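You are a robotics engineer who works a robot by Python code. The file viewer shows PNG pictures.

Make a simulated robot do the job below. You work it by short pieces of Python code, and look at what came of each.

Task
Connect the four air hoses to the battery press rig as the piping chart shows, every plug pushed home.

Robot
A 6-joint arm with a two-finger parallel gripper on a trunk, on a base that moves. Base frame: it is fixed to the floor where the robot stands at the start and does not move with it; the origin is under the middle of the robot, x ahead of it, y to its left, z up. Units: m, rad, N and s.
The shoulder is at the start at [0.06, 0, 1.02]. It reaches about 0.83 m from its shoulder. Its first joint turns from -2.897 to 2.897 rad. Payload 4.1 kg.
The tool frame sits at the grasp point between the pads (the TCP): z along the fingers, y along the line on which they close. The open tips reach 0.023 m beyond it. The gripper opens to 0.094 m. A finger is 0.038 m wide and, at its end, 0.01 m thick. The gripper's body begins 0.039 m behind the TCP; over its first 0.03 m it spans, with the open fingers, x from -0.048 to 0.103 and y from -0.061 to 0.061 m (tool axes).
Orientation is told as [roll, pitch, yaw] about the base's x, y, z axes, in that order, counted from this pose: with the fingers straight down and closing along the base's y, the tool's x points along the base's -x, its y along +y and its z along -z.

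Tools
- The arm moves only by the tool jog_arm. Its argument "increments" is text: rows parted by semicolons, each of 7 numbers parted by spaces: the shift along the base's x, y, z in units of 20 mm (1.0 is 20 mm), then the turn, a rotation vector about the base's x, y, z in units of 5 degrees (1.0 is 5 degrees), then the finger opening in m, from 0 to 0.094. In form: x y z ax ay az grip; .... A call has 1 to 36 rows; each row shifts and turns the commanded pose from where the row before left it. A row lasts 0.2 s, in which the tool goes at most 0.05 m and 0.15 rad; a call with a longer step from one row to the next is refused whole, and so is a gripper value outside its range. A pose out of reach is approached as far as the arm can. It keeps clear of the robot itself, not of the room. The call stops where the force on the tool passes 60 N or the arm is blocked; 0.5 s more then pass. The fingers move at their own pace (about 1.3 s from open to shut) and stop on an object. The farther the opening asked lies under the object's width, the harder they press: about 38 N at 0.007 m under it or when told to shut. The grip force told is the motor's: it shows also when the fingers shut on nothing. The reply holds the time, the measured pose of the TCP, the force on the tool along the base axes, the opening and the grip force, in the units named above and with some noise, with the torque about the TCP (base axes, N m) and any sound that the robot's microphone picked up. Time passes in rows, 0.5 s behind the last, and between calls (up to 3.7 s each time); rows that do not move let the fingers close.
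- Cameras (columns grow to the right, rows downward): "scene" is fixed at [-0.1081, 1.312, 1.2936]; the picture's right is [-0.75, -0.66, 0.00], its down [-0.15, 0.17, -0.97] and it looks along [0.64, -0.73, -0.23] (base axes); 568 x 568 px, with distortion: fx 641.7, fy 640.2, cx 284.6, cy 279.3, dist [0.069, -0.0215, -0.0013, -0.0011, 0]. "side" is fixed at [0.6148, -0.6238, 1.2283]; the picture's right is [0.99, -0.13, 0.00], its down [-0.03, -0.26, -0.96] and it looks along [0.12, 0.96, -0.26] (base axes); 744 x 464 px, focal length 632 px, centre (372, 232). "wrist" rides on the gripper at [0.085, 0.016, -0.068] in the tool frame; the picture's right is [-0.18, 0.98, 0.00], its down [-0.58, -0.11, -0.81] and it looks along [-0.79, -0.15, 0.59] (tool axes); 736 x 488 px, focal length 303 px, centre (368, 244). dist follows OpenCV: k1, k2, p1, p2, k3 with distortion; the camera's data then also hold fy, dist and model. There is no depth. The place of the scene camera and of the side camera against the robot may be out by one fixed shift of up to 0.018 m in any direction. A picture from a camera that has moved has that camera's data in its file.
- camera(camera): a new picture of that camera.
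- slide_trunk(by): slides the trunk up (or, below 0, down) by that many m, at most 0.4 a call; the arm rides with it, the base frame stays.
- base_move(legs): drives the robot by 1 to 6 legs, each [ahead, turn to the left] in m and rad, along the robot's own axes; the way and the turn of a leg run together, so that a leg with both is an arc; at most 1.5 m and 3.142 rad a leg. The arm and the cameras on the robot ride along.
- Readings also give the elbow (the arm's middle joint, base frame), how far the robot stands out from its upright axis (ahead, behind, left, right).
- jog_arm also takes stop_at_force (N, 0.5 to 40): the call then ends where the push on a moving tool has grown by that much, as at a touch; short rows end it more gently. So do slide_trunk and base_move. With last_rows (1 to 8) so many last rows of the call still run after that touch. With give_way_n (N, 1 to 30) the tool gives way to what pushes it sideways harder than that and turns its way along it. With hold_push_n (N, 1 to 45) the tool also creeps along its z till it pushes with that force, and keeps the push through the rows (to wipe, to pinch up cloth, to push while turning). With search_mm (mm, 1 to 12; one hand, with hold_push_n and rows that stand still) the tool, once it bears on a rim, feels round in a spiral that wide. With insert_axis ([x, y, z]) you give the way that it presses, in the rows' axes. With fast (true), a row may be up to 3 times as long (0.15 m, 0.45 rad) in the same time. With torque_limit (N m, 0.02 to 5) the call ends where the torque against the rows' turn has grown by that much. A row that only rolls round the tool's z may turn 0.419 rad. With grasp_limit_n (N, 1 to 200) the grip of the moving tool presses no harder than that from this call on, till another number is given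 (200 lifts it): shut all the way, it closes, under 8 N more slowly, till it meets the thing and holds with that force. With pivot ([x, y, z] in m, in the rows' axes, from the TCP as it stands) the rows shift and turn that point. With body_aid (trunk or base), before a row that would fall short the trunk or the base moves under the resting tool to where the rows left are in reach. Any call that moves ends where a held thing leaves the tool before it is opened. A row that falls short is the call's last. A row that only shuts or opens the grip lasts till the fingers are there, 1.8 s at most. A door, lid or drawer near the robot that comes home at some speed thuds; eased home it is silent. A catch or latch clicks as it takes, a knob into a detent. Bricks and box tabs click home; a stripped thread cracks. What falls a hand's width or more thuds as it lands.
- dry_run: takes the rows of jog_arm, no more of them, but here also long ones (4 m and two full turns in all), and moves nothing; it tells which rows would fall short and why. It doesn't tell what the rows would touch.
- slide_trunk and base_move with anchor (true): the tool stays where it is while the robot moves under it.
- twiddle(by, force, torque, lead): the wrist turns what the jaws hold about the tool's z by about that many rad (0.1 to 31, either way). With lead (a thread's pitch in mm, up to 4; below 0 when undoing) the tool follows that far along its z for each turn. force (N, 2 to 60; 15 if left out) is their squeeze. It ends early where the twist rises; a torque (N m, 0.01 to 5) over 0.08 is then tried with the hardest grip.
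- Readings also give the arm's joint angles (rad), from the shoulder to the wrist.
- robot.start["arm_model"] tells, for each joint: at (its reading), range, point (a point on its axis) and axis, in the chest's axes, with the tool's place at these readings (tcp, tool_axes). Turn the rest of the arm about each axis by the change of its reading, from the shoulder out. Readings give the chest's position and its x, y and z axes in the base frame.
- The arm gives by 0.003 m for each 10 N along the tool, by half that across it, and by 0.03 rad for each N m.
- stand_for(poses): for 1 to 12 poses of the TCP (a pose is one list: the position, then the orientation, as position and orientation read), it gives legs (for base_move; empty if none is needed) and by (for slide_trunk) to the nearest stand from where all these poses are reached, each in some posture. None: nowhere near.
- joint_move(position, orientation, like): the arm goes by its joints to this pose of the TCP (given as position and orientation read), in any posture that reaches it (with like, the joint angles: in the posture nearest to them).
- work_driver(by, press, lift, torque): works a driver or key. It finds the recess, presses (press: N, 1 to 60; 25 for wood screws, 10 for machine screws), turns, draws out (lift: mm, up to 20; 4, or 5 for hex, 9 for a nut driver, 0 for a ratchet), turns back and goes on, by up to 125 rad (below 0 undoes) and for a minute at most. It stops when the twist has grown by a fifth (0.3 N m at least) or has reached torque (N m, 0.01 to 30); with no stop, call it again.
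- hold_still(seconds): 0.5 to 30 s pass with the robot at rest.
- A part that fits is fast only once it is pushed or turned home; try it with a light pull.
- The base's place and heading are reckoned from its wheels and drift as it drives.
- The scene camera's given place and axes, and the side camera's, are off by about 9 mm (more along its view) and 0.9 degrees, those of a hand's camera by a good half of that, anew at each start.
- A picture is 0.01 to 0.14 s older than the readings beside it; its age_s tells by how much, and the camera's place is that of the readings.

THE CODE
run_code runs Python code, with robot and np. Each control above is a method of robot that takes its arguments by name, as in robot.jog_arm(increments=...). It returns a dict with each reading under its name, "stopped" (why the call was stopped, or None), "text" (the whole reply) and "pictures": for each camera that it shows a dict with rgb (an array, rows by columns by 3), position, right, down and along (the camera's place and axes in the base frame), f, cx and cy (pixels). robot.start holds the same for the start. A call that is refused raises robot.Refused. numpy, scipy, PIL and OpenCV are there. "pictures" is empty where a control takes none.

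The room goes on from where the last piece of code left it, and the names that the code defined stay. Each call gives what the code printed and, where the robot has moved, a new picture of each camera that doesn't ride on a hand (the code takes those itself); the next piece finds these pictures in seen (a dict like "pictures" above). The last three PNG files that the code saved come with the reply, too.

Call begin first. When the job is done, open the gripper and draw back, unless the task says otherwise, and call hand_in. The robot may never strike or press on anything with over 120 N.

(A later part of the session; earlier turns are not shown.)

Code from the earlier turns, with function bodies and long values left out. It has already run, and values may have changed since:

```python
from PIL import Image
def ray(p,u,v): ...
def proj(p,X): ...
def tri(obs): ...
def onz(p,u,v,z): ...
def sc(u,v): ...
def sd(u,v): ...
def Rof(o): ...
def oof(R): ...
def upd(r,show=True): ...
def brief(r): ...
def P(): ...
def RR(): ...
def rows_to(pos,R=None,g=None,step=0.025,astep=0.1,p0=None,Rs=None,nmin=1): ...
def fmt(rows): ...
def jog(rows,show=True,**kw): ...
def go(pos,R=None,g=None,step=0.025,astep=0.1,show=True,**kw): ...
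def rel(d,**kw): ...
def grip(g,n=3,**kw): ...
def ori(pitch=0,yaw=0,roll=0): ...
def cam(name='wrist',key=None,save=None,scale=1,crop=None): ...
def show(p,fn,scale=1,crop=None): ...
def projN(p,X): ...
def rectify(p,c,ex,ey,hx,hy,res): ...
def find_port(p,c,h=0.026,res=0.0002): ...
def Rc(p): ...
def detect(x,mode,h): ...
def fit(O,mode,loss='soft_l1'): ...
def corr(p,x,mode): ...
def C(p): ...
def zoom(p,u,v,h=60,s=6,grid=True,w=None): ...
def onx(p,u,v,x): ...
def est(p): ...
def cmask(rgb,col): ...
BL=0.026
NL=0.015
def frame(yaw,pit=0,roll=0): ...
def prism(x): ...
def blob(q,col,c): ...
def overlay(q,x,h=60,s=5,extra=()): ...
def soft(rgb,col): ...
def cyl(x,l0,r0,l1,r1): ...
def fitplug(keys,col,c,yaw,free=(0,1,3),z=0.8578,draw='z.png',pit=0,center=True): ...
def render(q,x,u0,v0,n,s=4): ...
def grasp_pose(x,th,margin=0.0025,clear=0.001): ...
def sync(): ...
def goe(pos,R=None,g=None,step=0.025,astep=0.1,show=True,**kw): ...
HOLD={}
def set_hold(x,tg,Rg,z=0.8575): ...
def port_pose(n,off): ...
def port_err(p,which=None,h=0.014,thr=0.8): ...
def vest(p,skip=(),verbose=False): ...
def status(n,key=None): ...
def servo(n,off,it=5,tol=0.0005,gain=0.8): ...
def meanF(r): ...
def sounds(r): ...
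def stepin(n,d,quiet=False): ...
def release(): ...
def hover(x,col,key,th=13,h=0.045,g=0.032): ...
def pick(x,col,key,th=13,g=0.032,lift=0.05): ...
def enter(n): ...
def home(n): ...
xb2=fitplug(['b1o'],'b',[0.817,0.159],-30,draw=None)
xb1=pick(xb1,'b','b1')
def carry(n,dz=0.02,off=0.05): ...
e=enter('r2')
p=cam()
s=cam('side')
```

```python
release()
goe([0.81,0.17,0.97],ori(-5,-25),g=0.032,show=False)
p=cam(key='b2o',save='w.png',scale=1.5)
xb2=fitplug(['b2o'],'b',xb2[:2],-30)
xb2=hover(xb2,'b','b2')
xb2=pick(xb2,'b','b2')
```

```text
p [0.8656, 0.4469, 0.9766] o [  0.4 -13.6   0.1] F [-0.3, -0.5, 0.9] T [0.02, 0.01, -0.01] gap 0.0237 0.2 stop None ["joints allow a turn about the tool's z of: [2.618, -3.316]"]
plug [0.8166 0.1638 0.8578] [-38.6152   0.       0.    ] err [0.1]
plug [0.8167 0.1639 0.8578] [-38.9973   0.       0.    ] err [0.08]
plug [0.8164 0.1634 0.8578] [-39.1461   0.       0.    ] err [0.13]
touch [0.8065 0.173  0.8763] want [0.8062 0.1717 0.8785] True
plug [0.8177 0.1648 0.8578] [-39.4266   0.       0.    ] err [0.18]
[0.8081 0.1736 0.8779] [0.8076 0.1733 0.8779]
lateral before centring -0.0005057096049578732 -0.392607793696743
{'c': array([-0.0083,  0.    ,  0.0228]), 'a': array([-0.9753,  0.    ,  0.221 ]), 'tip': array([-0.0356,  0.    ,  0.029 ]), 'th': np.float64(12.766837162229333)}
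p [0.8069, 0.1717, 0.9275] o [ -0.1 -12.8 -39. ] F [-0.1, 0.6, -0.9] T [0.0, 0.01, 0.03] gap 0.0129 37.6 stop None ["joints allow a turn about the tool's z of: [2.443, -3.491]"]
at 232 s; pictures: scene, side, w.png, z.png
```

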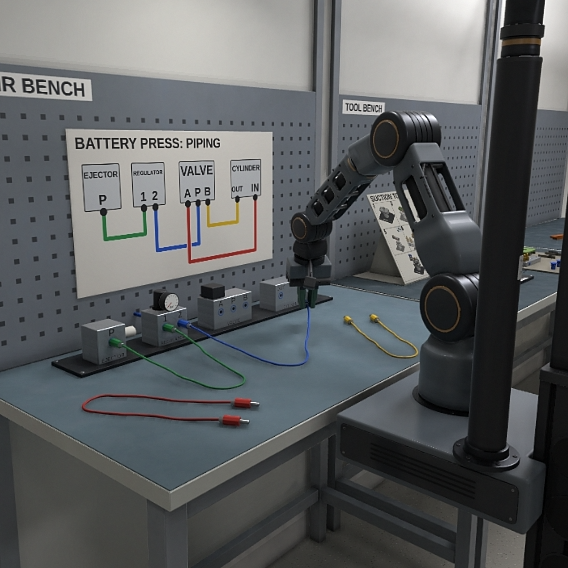

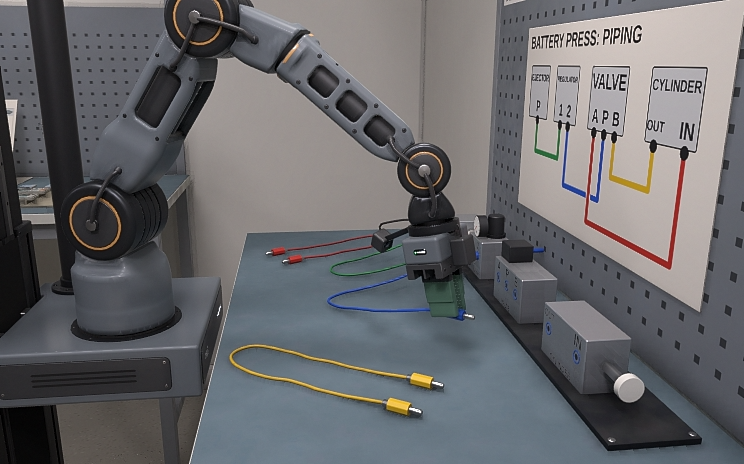

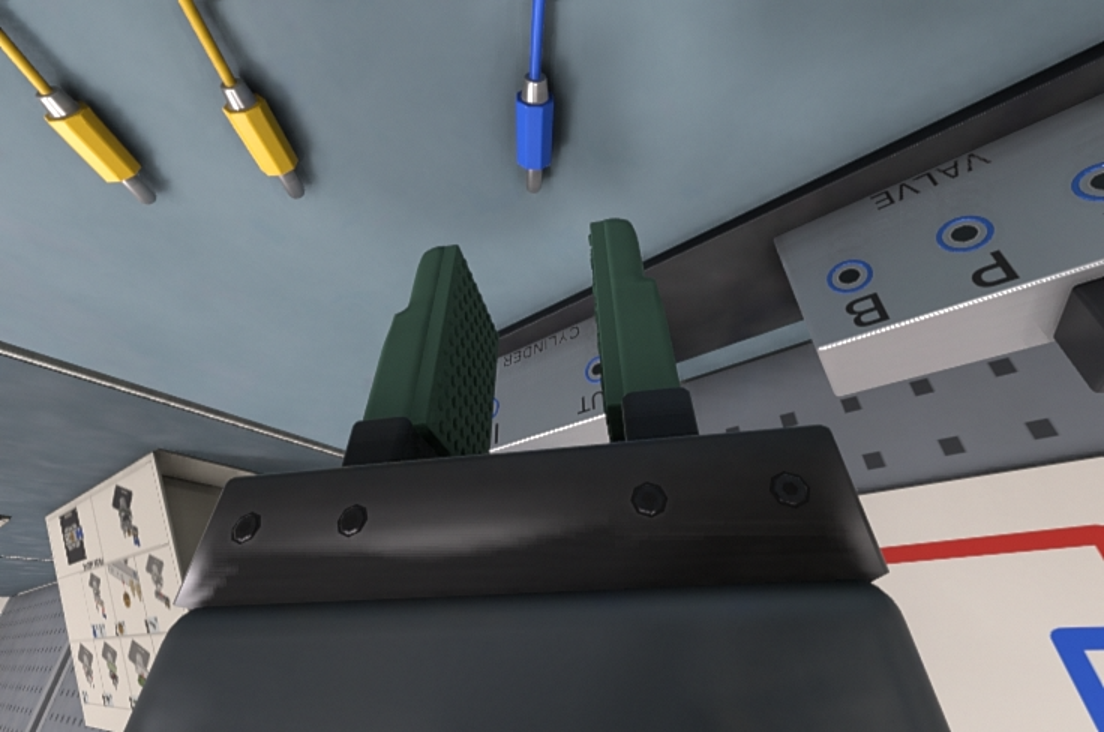

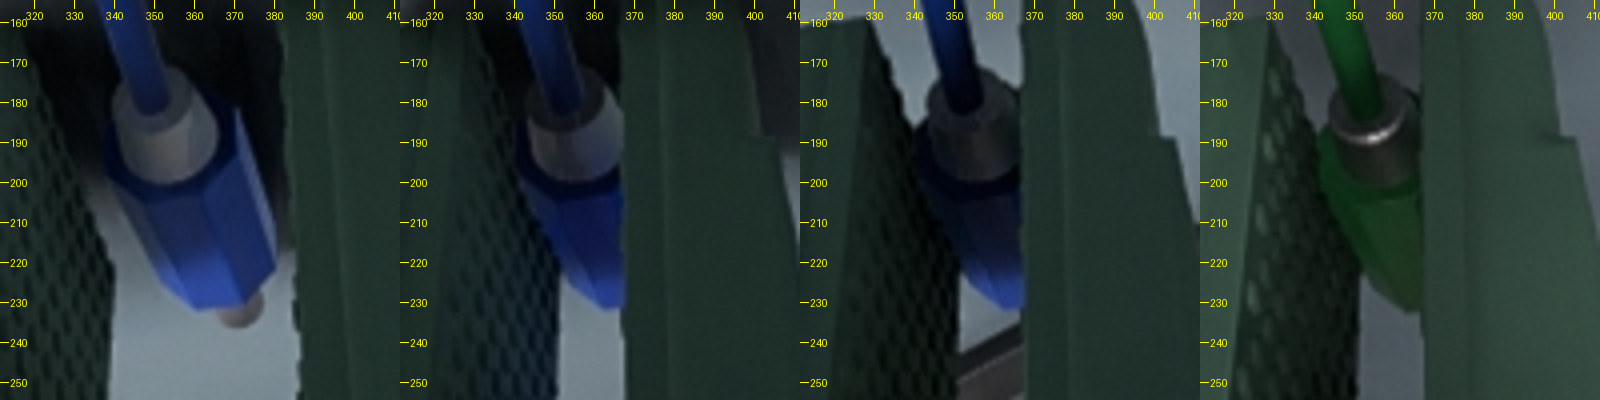

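```python
p=carry('vP')
e=enter('vP')
if e[0]>0.003:
    ok=home('vP')
p=cam();s=cam('side');Image.fromarray(np.hstack([zoom(s,490,265,50,7),zoom(p,362,205,50,7)])).save('z.png')
```

```text
p [0.8418, 0.2867, 0.9386] o [  0.1 -12.6  -0.2] F [-0.4, -0.6, -0.2] T [-0.01, 0.03, 0.02] gap 0.0129 37.7 stop None ["joints allow a turn about the tool's z of: [2.967, -2.793]"]
p [0.8759, 0.2894, 0.9191] o [  0.  -13.1   0.1] F [-0.4, -0.3, 0.1] T [0.03, 0.0, 0.01] gap 0.0129 38.1 stop None ["joints allow a turn about the tool's z of: [2.967, -2.793]"]
  rings ['vA', 'cOUT', 'cIN'] shift mm [ 0.4  0.  -0.4] res [-0.1 -0.   0.3 -0.3 -0.2  0.3]
tip-port mm [-14.7   0.6   0.4] axis [1.    0.001 0.005]
  rings ['vA', 'cOUT'] shift mm [-0.3  0.  -1.2] res [-0.  -0.1  0.  -0.1]
tip-port mm [-4.9  0.4 -0.1] axis [1.    0.    0.005]
  rings ['vA', 'cOUT'] shift mm [ 0.  -0.1 -0.3] res [-0.   0.1  0.  -0.1]
tip-port mm [ 4.9 -0.3 -0.3] axis [1.    0.001 0.005]
True ["stopped in row 13: the force on the tool changed by as much as was asked; the commanded pose now lies on the row's line, as far along as the tool got"]
e [ 5.  -0.2 -0.3] F [-4.36 -0.13  2.37] T [0.01, -0.03, -0.01] gap 0.0129 []
e [ 7.2 -0.3 -0.4] F [-3.78  0.32  2.3 ] T [-0.03, 0.03, 0.0] gap 0.0129 []
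e [ 8.  -0.3 -0.3] F [-4.47 -0.9   2.15] T [-0.02, -0.02, -0.01] gap 0.0129 []
e [ 8.9 -0.3 -0.4] F [-7.47 -0.2   3.67] T [0.02, -0.01, -0.03] gap 0.0129 []
e [ 9.1 -0.3 -0.4] F [-8.85 -0.97  1.27] T [-0.02, 0.13, -0.04] gap 0.0129 []
e [ 9.5 -0.3 -0.3] F [-10.1    0.16   0.61] T [0.02, 0.17, 0.01] gap 0.0129 []
e [10.2 -0.3 -0.3] F [-13.23   0.87   1.08] T [0.01, 0.24, 0.02] gap 0.0129 []
e [10.6 -0.3 -0.4] F [-14.63   0.56   1.13] T [0.01, 0.26, 0.02] gap 0.0129 []
e [13.4 -0.4 -0.4] F [-11.99   0.93   2.42] T [0.0, 0.1, 0.01] gap 0.0129 ['heard: snap']
e [14.4 -0.3 -0.3] F [-12.04   0.87   1.42] T [0.0, 0.19, 0.04] gap 0.0129 []
e [14.7 -0.3 -0.3] F [-16.01   1.98   1.63] T [0.01, 0.19, 0.04] gap 0.0129 []
e [14.7 -0.3 -0.2] F [-17.12   3.06   1.57] T [0.04, 0.19, 0.08] gap 0.0129 []
e [14.6 -0.3 -0.2] F [-19.45   1.27   3.3 ] T [0.05, 0.21, 0.05] gap 0.0129 []
pull
e [14.9 -0.4 -0.4] F [-16.09   0.61   2.68] T [0.04, 0.18, 0.01] gap 0.0129 []
e [14.6 -0.3 -0.3] F [-9.26  1.97  1.  ] T [0.05, 0.2, 0.05] gap 0.0129 []
e [14.8 -0.4 -0.2] F [-5.04  1.96  0.53] T [0.06, 0.12, 0.06] gap 0.0129 []
e [14.8 -0.3 -0.2] F [ 0.94  1.64 -0.43] T [0.05, 0.01, 0.07] gap 0.0129 []
e [14.7 -0.4 -0.2] F [ 3.86  3.01 -0.58] T [0.08, 0.01, 0.08] gap 0.0129 []
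e [14.8 -0.3 -0.2] F [ 5.12  1.92 -0.75] T [0.01, -0.05, 0.05] gap 0.0129 []
e [14.6 -0.4 -0.2] F [ 3.53  0.32 -2.28] T [0.03, 0.01, 0.05] gap 0.0129 []
holds True
at 259 s; pictures: scene, side, w.png, z.png
```

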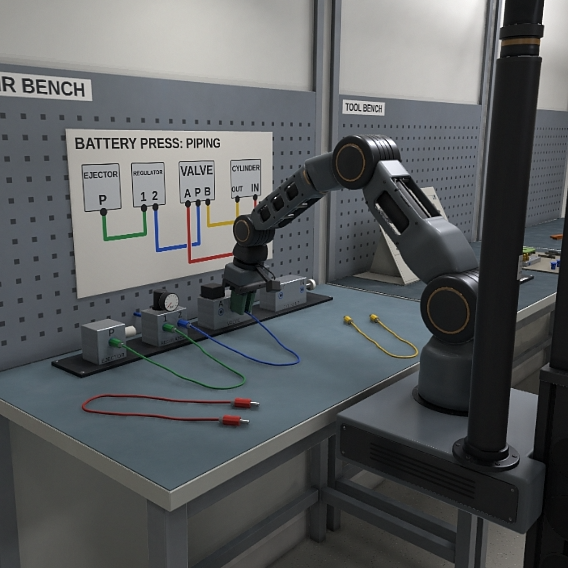

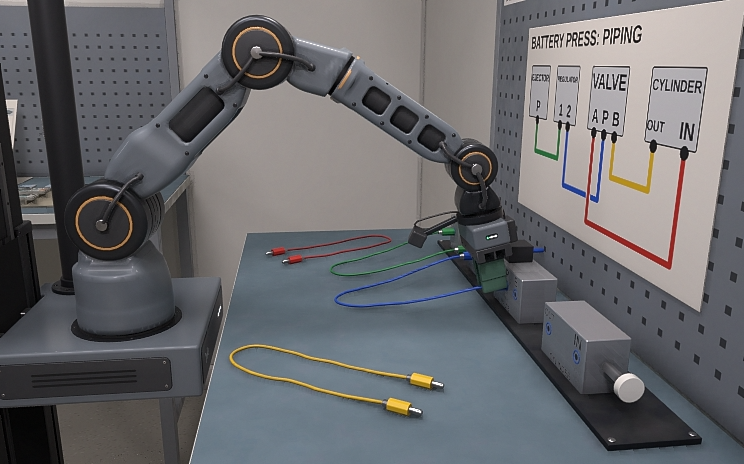

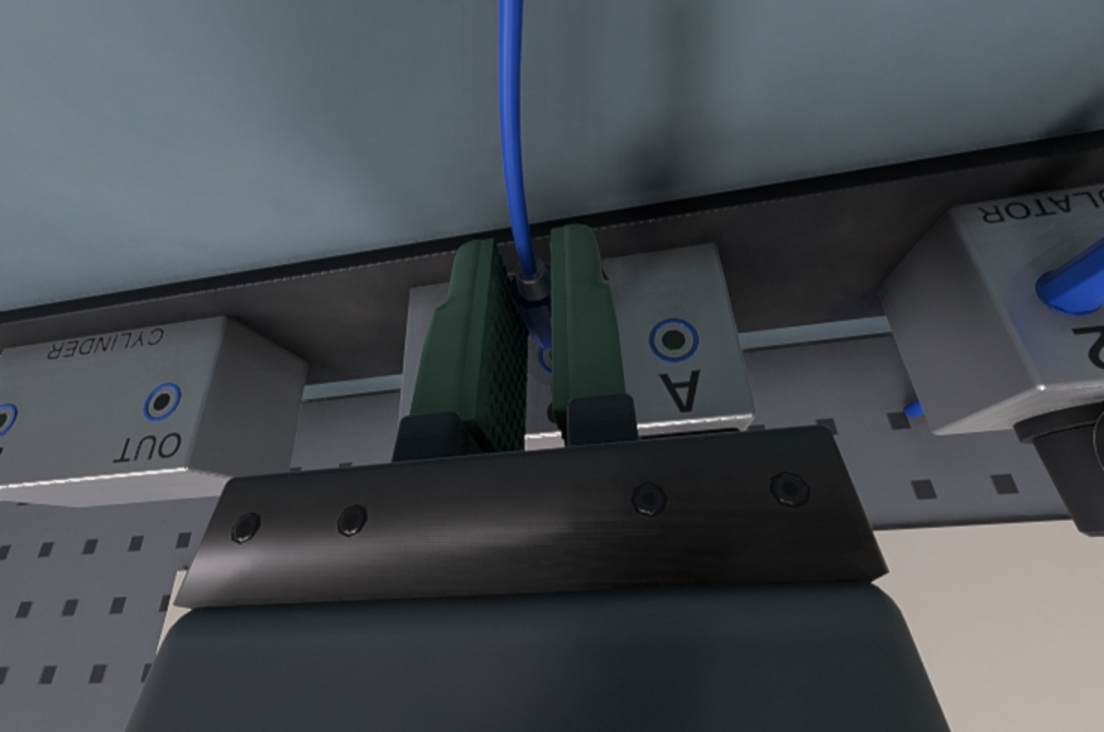

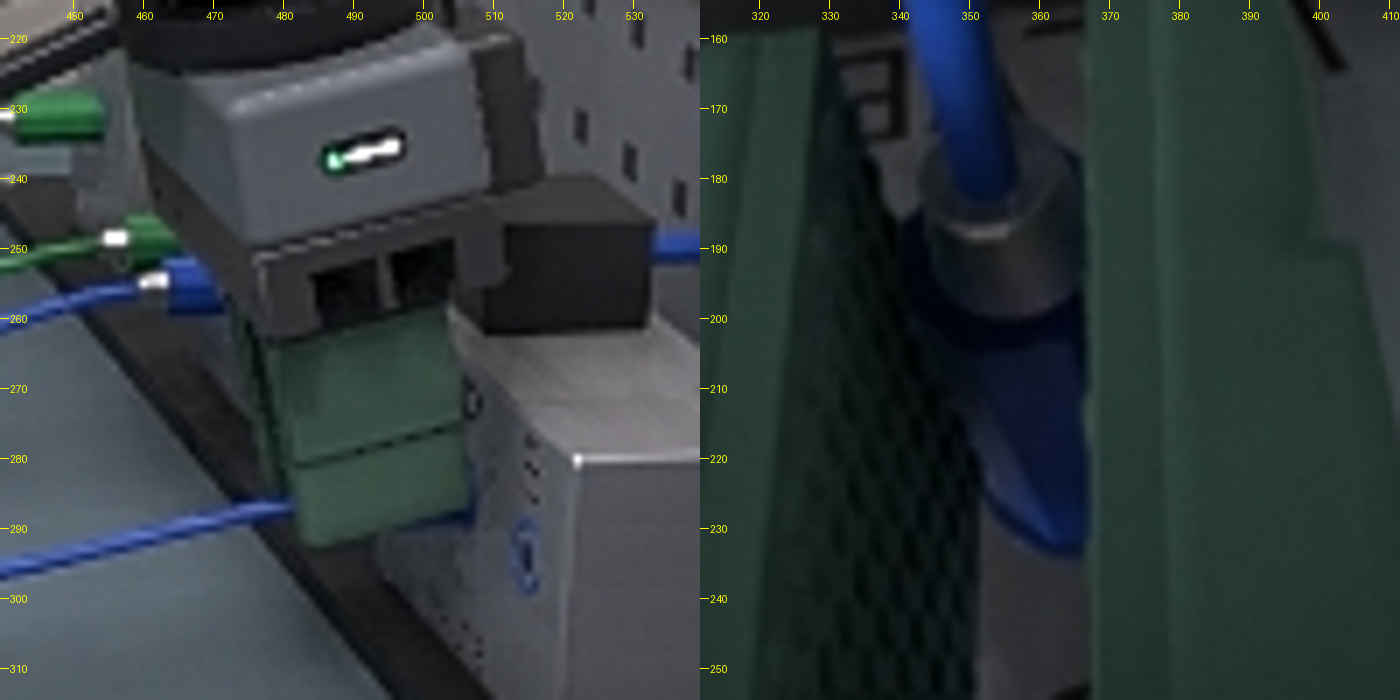

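```python
stepin('vP',[0.001,0,0])
release()
goe([0.745,0.07,0.97],ori(-5,-28),g=0.032,show=False)
p=cam(key='y1o',save='w.png',scale=1.5)
xy1=fitplug(['y1o'],'y',[0.755,0.07],-30)
xy2=fitplug(['y1o'],'y',[0.716,0.012],-30)
xy1=hover(xy1,'y','y1')
xy1=pick(xy1,'y','y1')
```

```text
e [14.7 -0.3 -0.2] F [0.27 0.22 0.33] T [-0.01, -0.01, 0.02] gap 0.0129 []
p [0.8674, 0.2878, 0.9751] o [  0.1 -12.9  -0.1] F [0.4, 0.0, -0.1] T [-0.04, 0.0, 0.02] gap 0.0238 0.1 stop None ["joints allow a turn about the tool's z of: [2.967, -2.793]"]
plug [0.754  0.0749 0.8578] [-34.0615   0.       0.    ] err [0.08]
plug [0.7162 0.0189 0.8578] [-33.8172   0.       0.    ] err [0.09]
plug [0.7548 0.0742 0.8578] [-34.0337   0.       0.    ] err [0.1]
plug [0.7536 0.076  0.8578] [-34.088   0.      0.   ] err [0.14]
touch [0.7424 0.0813 0.8765] want [0.7427 0.0834 0.8785] True
plug [0.7538 0.0754 0.8578] [-34.2491   0.       0.    ] err [0.22]
[0.7431 0.0832 0.8777] [0.7432 0.0832 0.8777]
lateral before centring -0.000632075116951491 -0.15261303463966686
{'c': array([-0.0085,  0.    ,  0.0226]), 'a': array([-0.9754,  0.    ,  0.2203]), 'tip': array([-0.0358,  0.    ,  0.0288]), 'th': np.float64(12.724849678529717)}
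p [0.7451, 0.0838, 0.9296] o [  0.3 -12.7 -34.1] F [-0.2, -0.4, -0.4] T [-0.01, -0.04, -0.03] gap 0.0128 37.9 stop None ["joints allow a turn about the tool's z of: [2.967, -2.967]"]
at 275 s; pictures: scene, side, w.png, z.png
```

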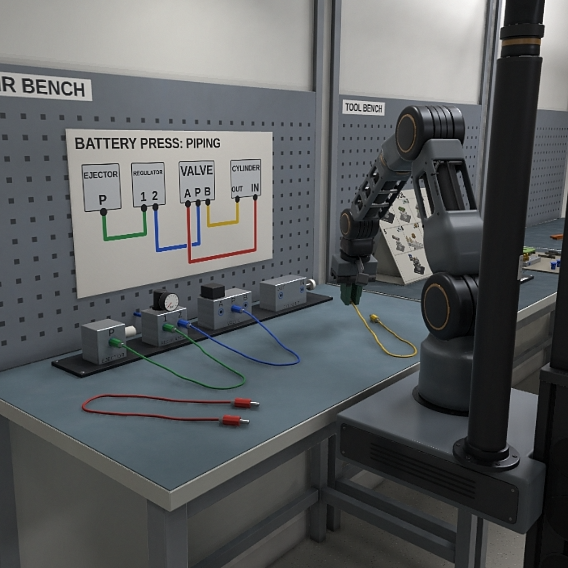

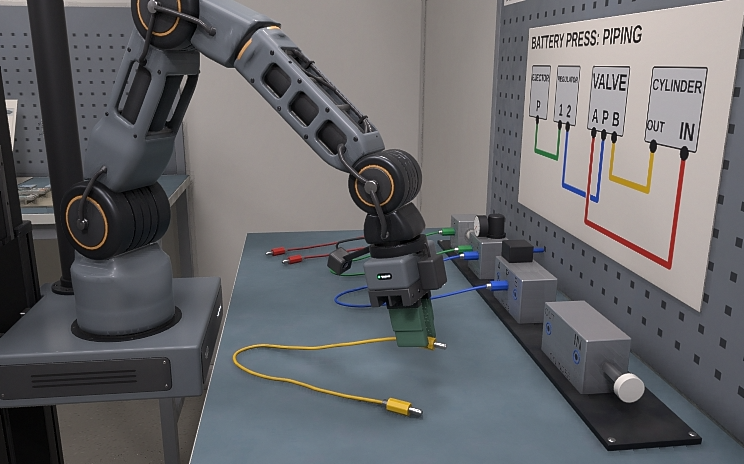

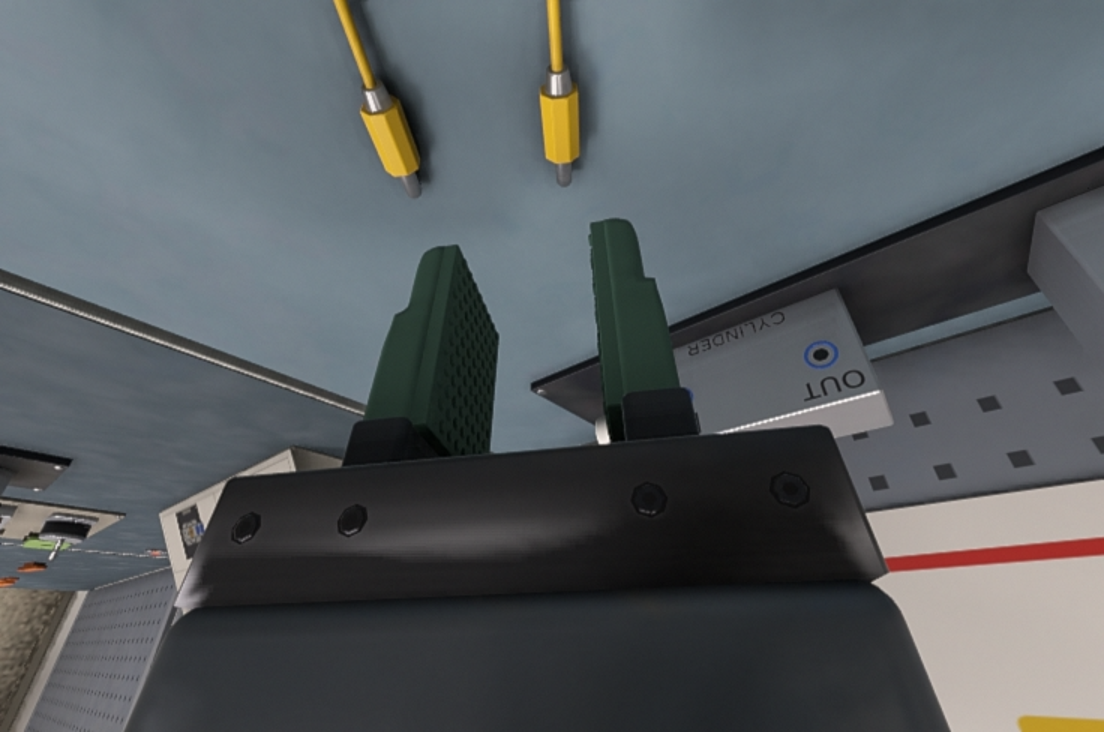

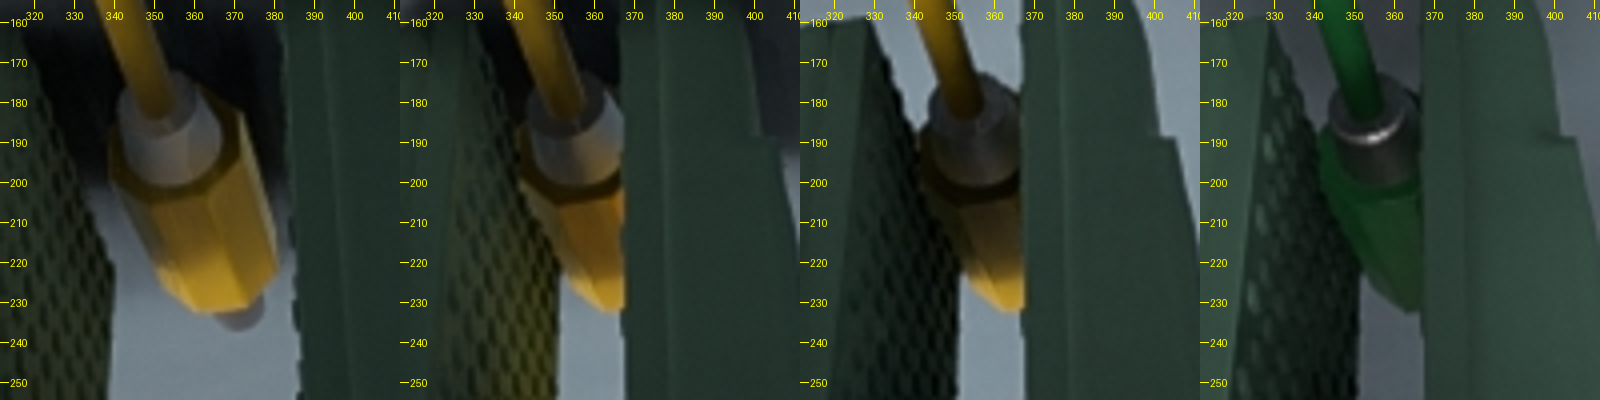

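```python
p=carry('vB')
e=enter('vB')
if e[0]>0.003:
    ok=home('vB')
p=cam();s=cam('side');Image.fromarray(np.hstack([zoom(s,495,275,50,7),zoom(p,362,205,50,7)])).save('z.png')
```

```text
p [0.8408, 0.2504, 0.9383] o [  0.1 -12.8   0.3] F [0.1, -0.1, -0.3] T [0.02, -0.04, 0.0] gap 0.0128 38.1 stop None ["joints allow a turn about the tool's z of: [3.142, -2.793]"]
p [0.8731, 0.2475, 0.9198] o [  0.1 -12.9  -0.3] F [0.7, -0.1, -0.5] T [-0.01, -0.01, 0.06] gap 0.0128 38.1 stop None ["joints allow a turn about the tool's z of: [3.142, -2.793]"]
  rings ['vA', 'cOUT', 'cIN'] shift mm [-0.  -0.1 -0.9] res [-0.1 -0.2  0.2 -0.3 -0.1  0.3]
tip-port mm [-17.5  -1.6   0.6] axis [ 1.    -0.004  0.004]
  rings ['vA', 'cOUT', 'cIN'] shift mm [0.1 0.7 0.2] res [ 0.   0.   0.4 -0.3 -0.3  0.4]
tip-port mm [-2.9  2.  -0.6] axis [ 1.    -0.003  0.004]
  rings ['vA', 'cOUT', 'cIN'] shift mm [0.2 0.4 0.2] res [ 0.   0.   0.3 -0.3 -0.1  0.4]
tip-port mm [-2.9  0.7 -0.8] axis [ 1.    -0.004  0.003]
  rings ['vA', 'cOUT', 'cIN'] shift mm [ 0.5 -0.   0. ] res [-0.1 -0.2  0.3 -0.1 -0.1  0.5]
tip-port mm [-4.7 -0.7  0.2] axis [ 1.    -0.004  0.003]
  rings ['vA', 'cOUT', 'cIN'] shift mm [-0.8 -0.8  0.4] res [-0.1 -0.1  0.2 -0.2 -0.3  0.4]
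tip-port mm [ 4.  -0.3  0.2] axis [ 1.    -0.001 -0.002]
True ["stopped in row 13: the force on the tool changed by as much as was asked; the commanded pose now lies on the row's line, as far along as the tool got"]
e [ 4.1 -0.3 -0. ] F [-5.31  1.55  0.8 ] T [0.02, 0.04, 0.07] gap 0.0128 []
e [ 6.5 -0.4 -0.1] F [-3.96  1.7  -0.03] T [0.05, 0.13, 0.06] gap 0.0128 []
e [ 7.2 -0.4 -0. ] F [-4.16  2.43 -0.11] T [0.03, 0.08, 0.09] gap 0.0128 []
e [ 7.5 -0.3  0. ] F [-5.28  1.88  0.17] T [0.06, 0.09, 0.1] gap 0.0128 []
e [ 8.1 -0.3  0. ] F [-8.02  2.05  0.71] T [0.06, 0.13, 0.06] gap 0.0128 []
e [ 8.6 -0.3  0.1] F [-9.89  3.44 -0.73] T [0.05, 0.22, 0.19] gap 0.0128 []
e [ 9.3 -0.4  0. ] F [-13.18   2.36   1.25] T [0.04, 0.19, 0.11] gap 0.0128 []
e [ 9.8 -0.4  0. ] F [-15.63   2.61   1.33] T [0.05, 0.24, 0.07] gap 0.0128 []
e [12.4 -0.4 -0.1] F [-12.03   1.22   0.72] T [0.03, 0.2, 0.08] gap 0.0128 ['heard: snap']
e [13.5 -0.4 -0.1] F [-11.92   1.48   0.56] T [0.03, 0.22, 0.07] gap 0.0128 []
e [14.1 -0.3 -0.3] F [-13.22   1.13   0.68] T [0.03, 0.19, 0.06] gap 0.0128 []
e [13.9 -0.4 -0. ] F [-17.02   2.75   1.3 ] T [0.04, 0.24, 0.11] gap 0.0128 []
e [14.  -0.3 -0.1] F [-19.17   1.97   0.91] T [0.07, 0.24, 0.1] gap 0.0128 []
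pull
e [14.  -0.4 -0.1] F [-15.51   1.38   0.68] T [0.05, 0.24, 0.05] gap 0.0128 []
e [13.8 -0.3 -0. ] F [-6.92  0.94  0.16] T [0.05, 0.14, 0.04] gap 0.0128 []
e [14.  -0.4  0. ] F [-4.15  0.73 -0.18] T [-0.01, 0.1, 0.04] gap 0.0128 []
e [13.8 -0.4  0.1] F [-0.71  0.27 -0.16] T [-0.02, 0.05, 0.04] gap 0.0128 []
e [13.8 -0.3  0.1] F [ 4.38 -0.42 -1.54] T [0.0, 0.02, -0.05] gap 0.0128 []
e [13.9 -0.2  0.1] F [ 8.36 -0.85 -2.17] T [-0.05, -0.09, 0.0] gap 0.0128 []
e [14.  -0.4  0. ] F [ 0.34  0.18 -1.8 ] T [-0.03, 0.04, -0.02] gap 0.0128 []
holds True
at 305 s; pictures: scene, side, w.png, z.png
```

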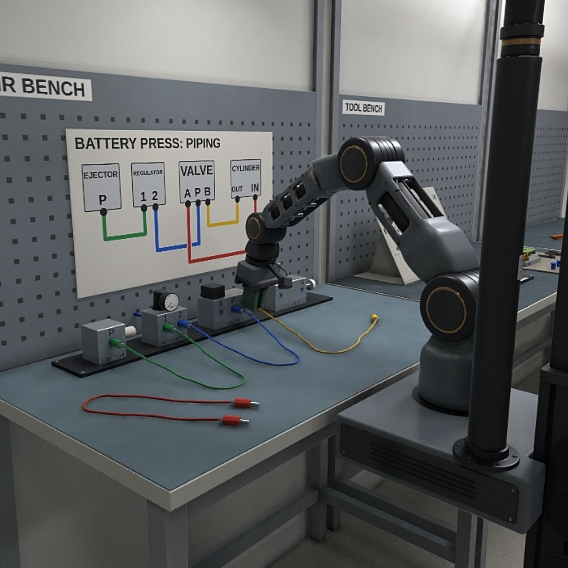

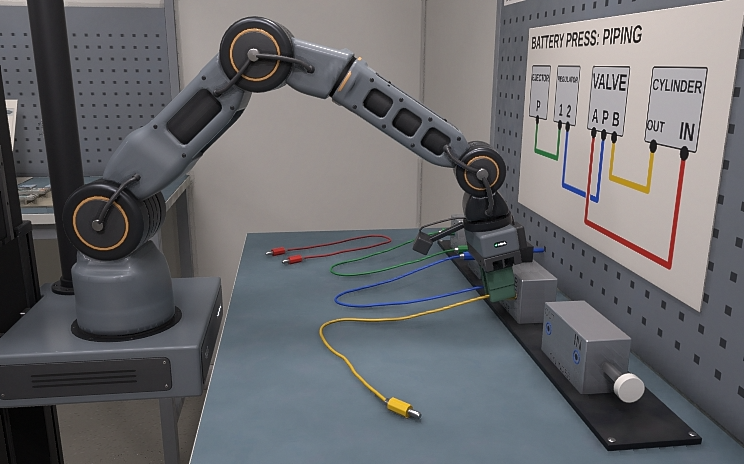

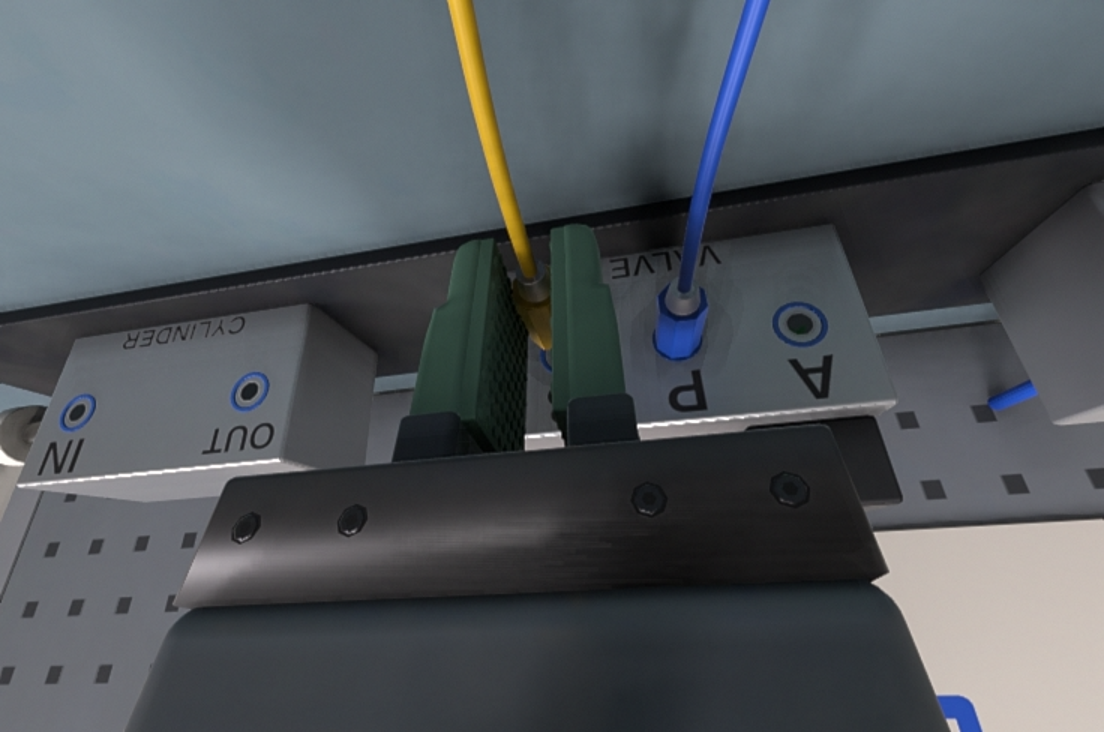

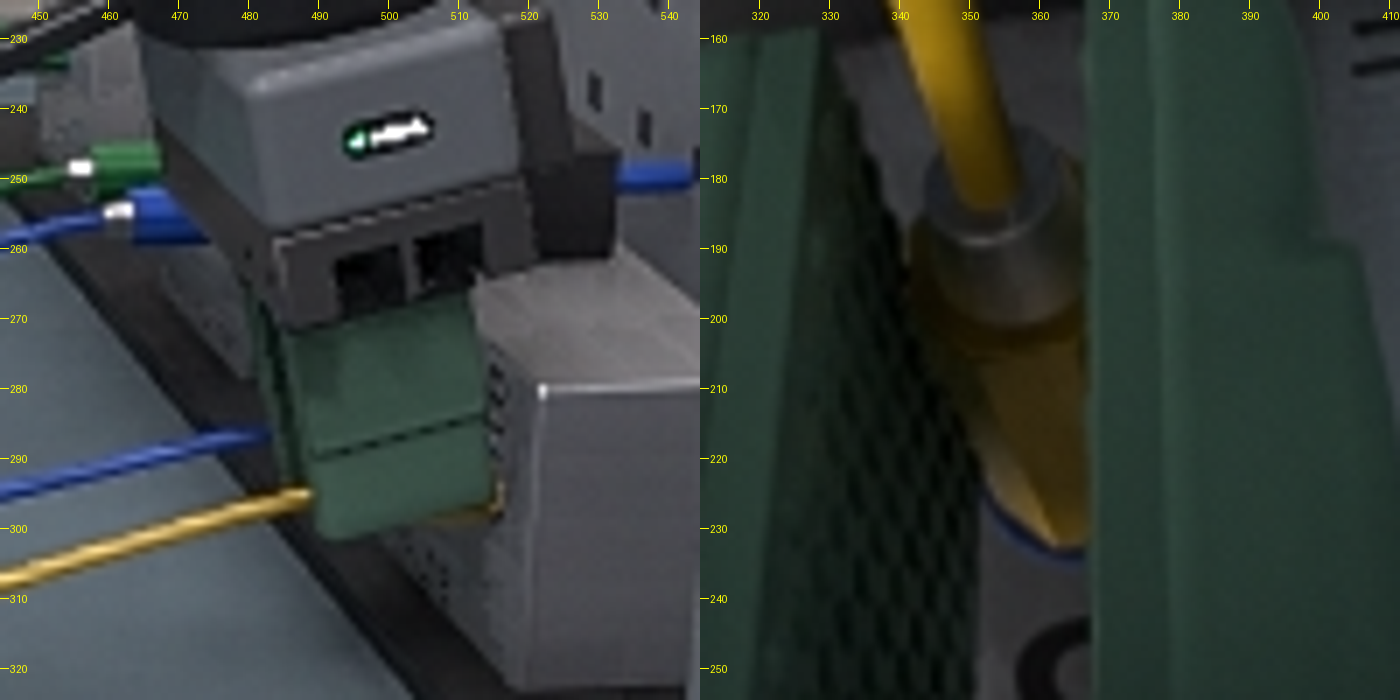

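```python
release()
goe([0.71,0.025,0.97],ori(-5,-45),g=0.032,show=False)
p=cam(key='y2o',save='w.png',scale=1.5)
xy2=fitplug(['y2o'],'y',xy2[:2],-50)
xy2=hover(xy2,'y','y2')
xy2=pick(xy2,'y','y2')
```

```text
p [0.8662, 0.2478, 0.9758] o [  0.  -12.7  -0.1] F [-0.2, 0.8, 0.5] T [0.0, 0.0, 0.0] gap 0.024 0.1 stop None ["joints allow a turn about the tool's z of: [3.142, -2.793]"]
plug [0.7179 0.0176 0.8578] [-50.4895   0.       0.    ] err [0.17]
plug [0.717  0.0177 0.8578] [-52.4407   0.       0.    ] err [0.28]
plug [0.7176 0.0182 0.8578] [-54.6653   0.       0.    ] err [0.42]
touch [0.7094 0.0299 0.8762] want [0.71   0.029  0.8785] True
plug [0.7154 0.0199 0.8578] [-56.7644   0.       0.    ] err [0.6]
[0.7096 0.0295 0.8767] [0.7098 0.0295 0.8774]
lateral before centring -0.0009531012540210304 -2.293539983441108
{'c': array([-0.0064,  0.    ,  0.0216]), 'a': array([-0.9738,  0.    ,  0.2273]), 'tip': array([-0.0337,  0.    ,  0.0279]), 'th': np.float64(13.137443833174704)}
p [0.71, 0.0299, 0.9255] o [  0.  -13.2 -54.4] F [0.2, 0.4, 0.2] T [-0.01, -0.02, -0.02] gap 0.0129 38.0 stop None ["joints allow a turn about the tool's z of: [2.618, -3.316]"]
at 321 s; pictures: scene, side, w.png, z.png
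```

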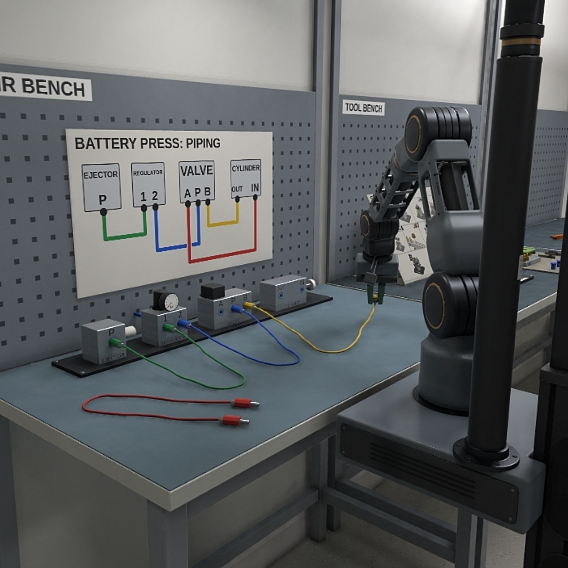

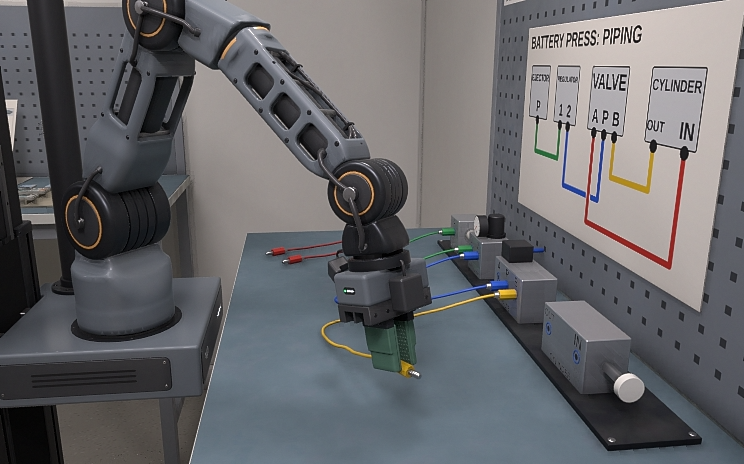

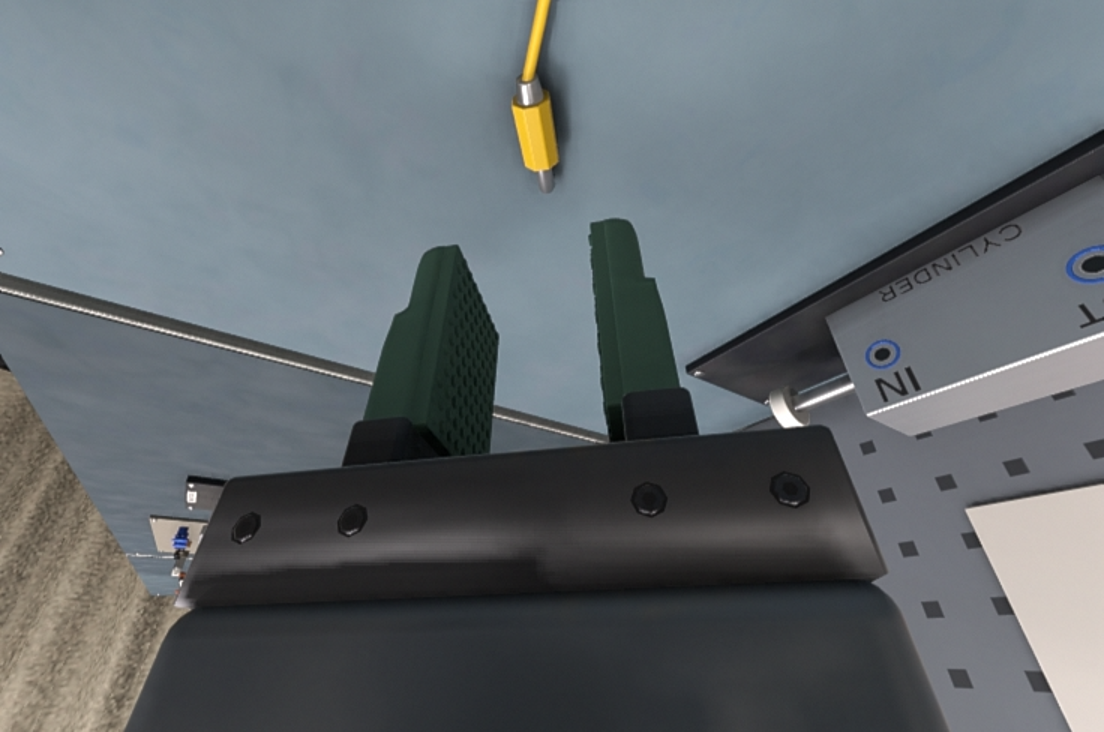

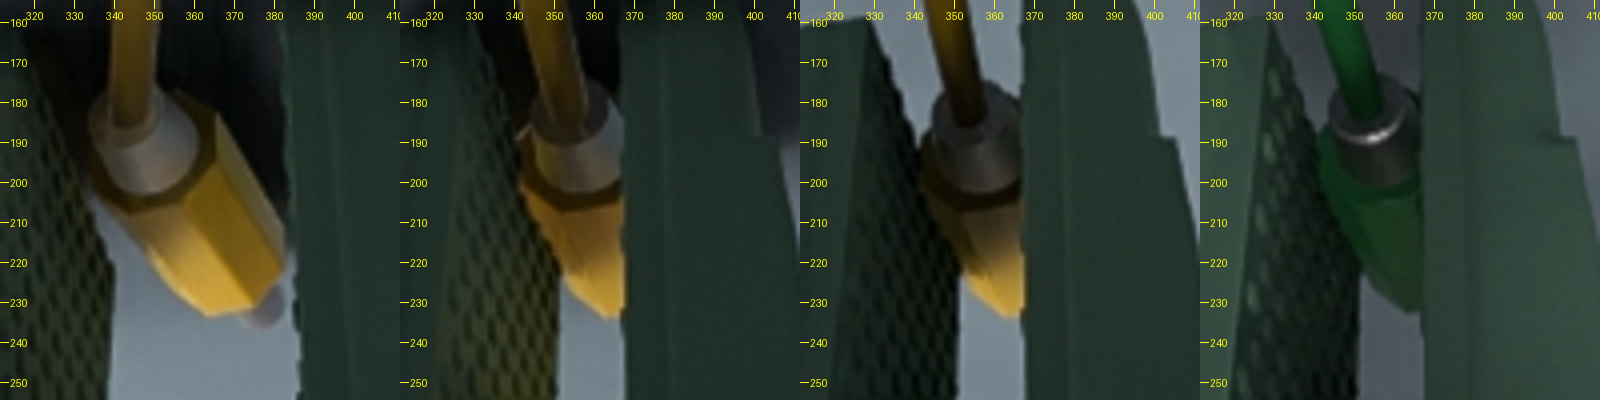

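```python
HOLD['c']=np.array([-0.0096,0,0.0224]);HOLD['tip']=HOLD['c']+HOLD['a']*(BL/2+NL)
p=carry('cOUT')
e=enter('cOUT')
if e[0]>0.003:
    ok=home('cOUT')
p=cam();s=cam('side');Image.fromarray(np.hstack([zoom(s,530,310,50,7),zoom(p,362,205,50,7)])).save('z.png')
```

```text
p [0.8408, 0.1202, 0.94] o [  0.1 -12.8  -0.3] F [0.0, 0.0, 0.0] T [-0.02, -0.01, 0.02] gap 0.0129 38.0 stop None ["joints allow a turn about the tool's z of: [3.491, -2.443]"]
p [0.8734, 0.1224, 0.9174] o [ -0.1 -13.3  -0.1] F [-1.1, 0.2, 0.1] T [0.03, -0.01, -0.02] gap 0.0129 37.8 stop None ["joints allow a turn about the tool's z of: [3.491, -2.443]"]
  rings ['cIN'] shift mm [-0.2 -0.2 -0. ] res [-0.1 -0. ]
tip-port mm [-17.1   1.5  -0.6] axis [ 1.    -0.     0.002]
  rings ['cIN'] shift mm [-0.1 -0.3  0.2] res [-0.1  0. ]
tip-port mm [-3.5 -0.1  0.3] axis [1.    0.001 0.003]
  rings ['cIN'] shift mm [ 0.2 -0.3  1. ] res [-0.   0.2]
tip-port mm [ 4.4 -0.1  0.6] axis [ 1.     0.004 -0.002]
True ["stopped in row 11: the force on the tool changed by as much as was asked; the commanded pose now lies on the row's line, as far along as the tool got"]
e [ 4.8 -0.5  0.4] F [-3.55  0.75 -0.24] T [0.03, 0.08, 0.0] gap 0.0129 []
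e [ 6.  -0.2  0.4] F [-4.11  0.52 -1.84] T [0.04, 0.15, 0.02] gap 0.0129 []
e [ 7.6 -0.2  0.5] F [-4.35  3.31 -0.03] T [0.07, 0.11, 0.1] gap 0.0129 []
e [ 8.4 -0.2  0.4] F [-6.87  3.07 -0.73] T [0.07, 0.2, 0.13] gap 0.0129 []
e [ 9.2 -0.5  0.4] F [-9.43  1.82  0.57] T [0.05, 0.18, 0.08] gap 0.0129 []
e [ 9.6 -0.5  0.4] F [-11.96   1.85  -0.73] T [0.04, 0.26, 0.09] gap 0.0129 []
e [9.3 0.2 0.8] F [-14.34   1.54  -0.49] T [0.04, 0.37, 0.06] gap 0.0129 []
e [12.9 -0.6  0.4] F [-12.48   0.89  -1.12] T [0.0, 0.26, 0.0] gap 0.0129 []
e [13.4 -0.3  0.4] F [-12.26  -0.69  -1.23] T [0.0, 0.28, -0.04] gap 0.0129 ['heard: snap']
e [14.5 -0.3  0.5] F [-12.02  -0.53   0.91] T [-0.01, 0.21, -0.02] gap 0.0129 []
e [14.6 -0.4  0.6] F [-13.21  -0.82   0.55] T [0.0, 0.24, -0.02] gap 0.0129 []
e [14.7 -0.4  0.5] F [-15.95  -1.35   0.69] T [-0.06, 0.27, -0.07] gap 0.0129 []
e [14.8 -0.5  0.4] F [-19.75  -1.02   0.3 ] T [-0.02, 0.3, -0.04] gap 0.0129 []
pull
e [14.5 -0.3  0.6] F [-12.1   -2.09  -0.17] T [0.0, 0.21, -0.05] gap 0.0129 []
e [14.6 -0.3  0.4] F [-5.65 -1.87  0.13] T [-0.06, 0.14, -0.04] gap 0.0129 []
e [14.6 -0.3  0.5] F [-1.   -1.08 -2.08] T [0.02, 0.05, -0.07] gap 0.0129 []
e [14.6 -0.2  0.5] F [-0.16 -0.11 -2.83] T [-0.01, 0.08, -0.02] gap 0.0129 []
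e [14.9 -0.5  0.4] F [ 3.27 -0.78 -2.83] T [0.0, 0.09, -0.01] gap 0.0129 []
e [14.3  0.   0.7] F [ 4.55  0.75 -1.15] T [0.06, 0.02, 0.01] gap 0.0129 []
e [14.3 -0.1  0.7] F [ 0.12  0.96 -0.46] T [0.02, 0.03, 0.05] gap 0.0129 []
holds True
at 348 s; pictures: scene, side, w.png, z.png
```

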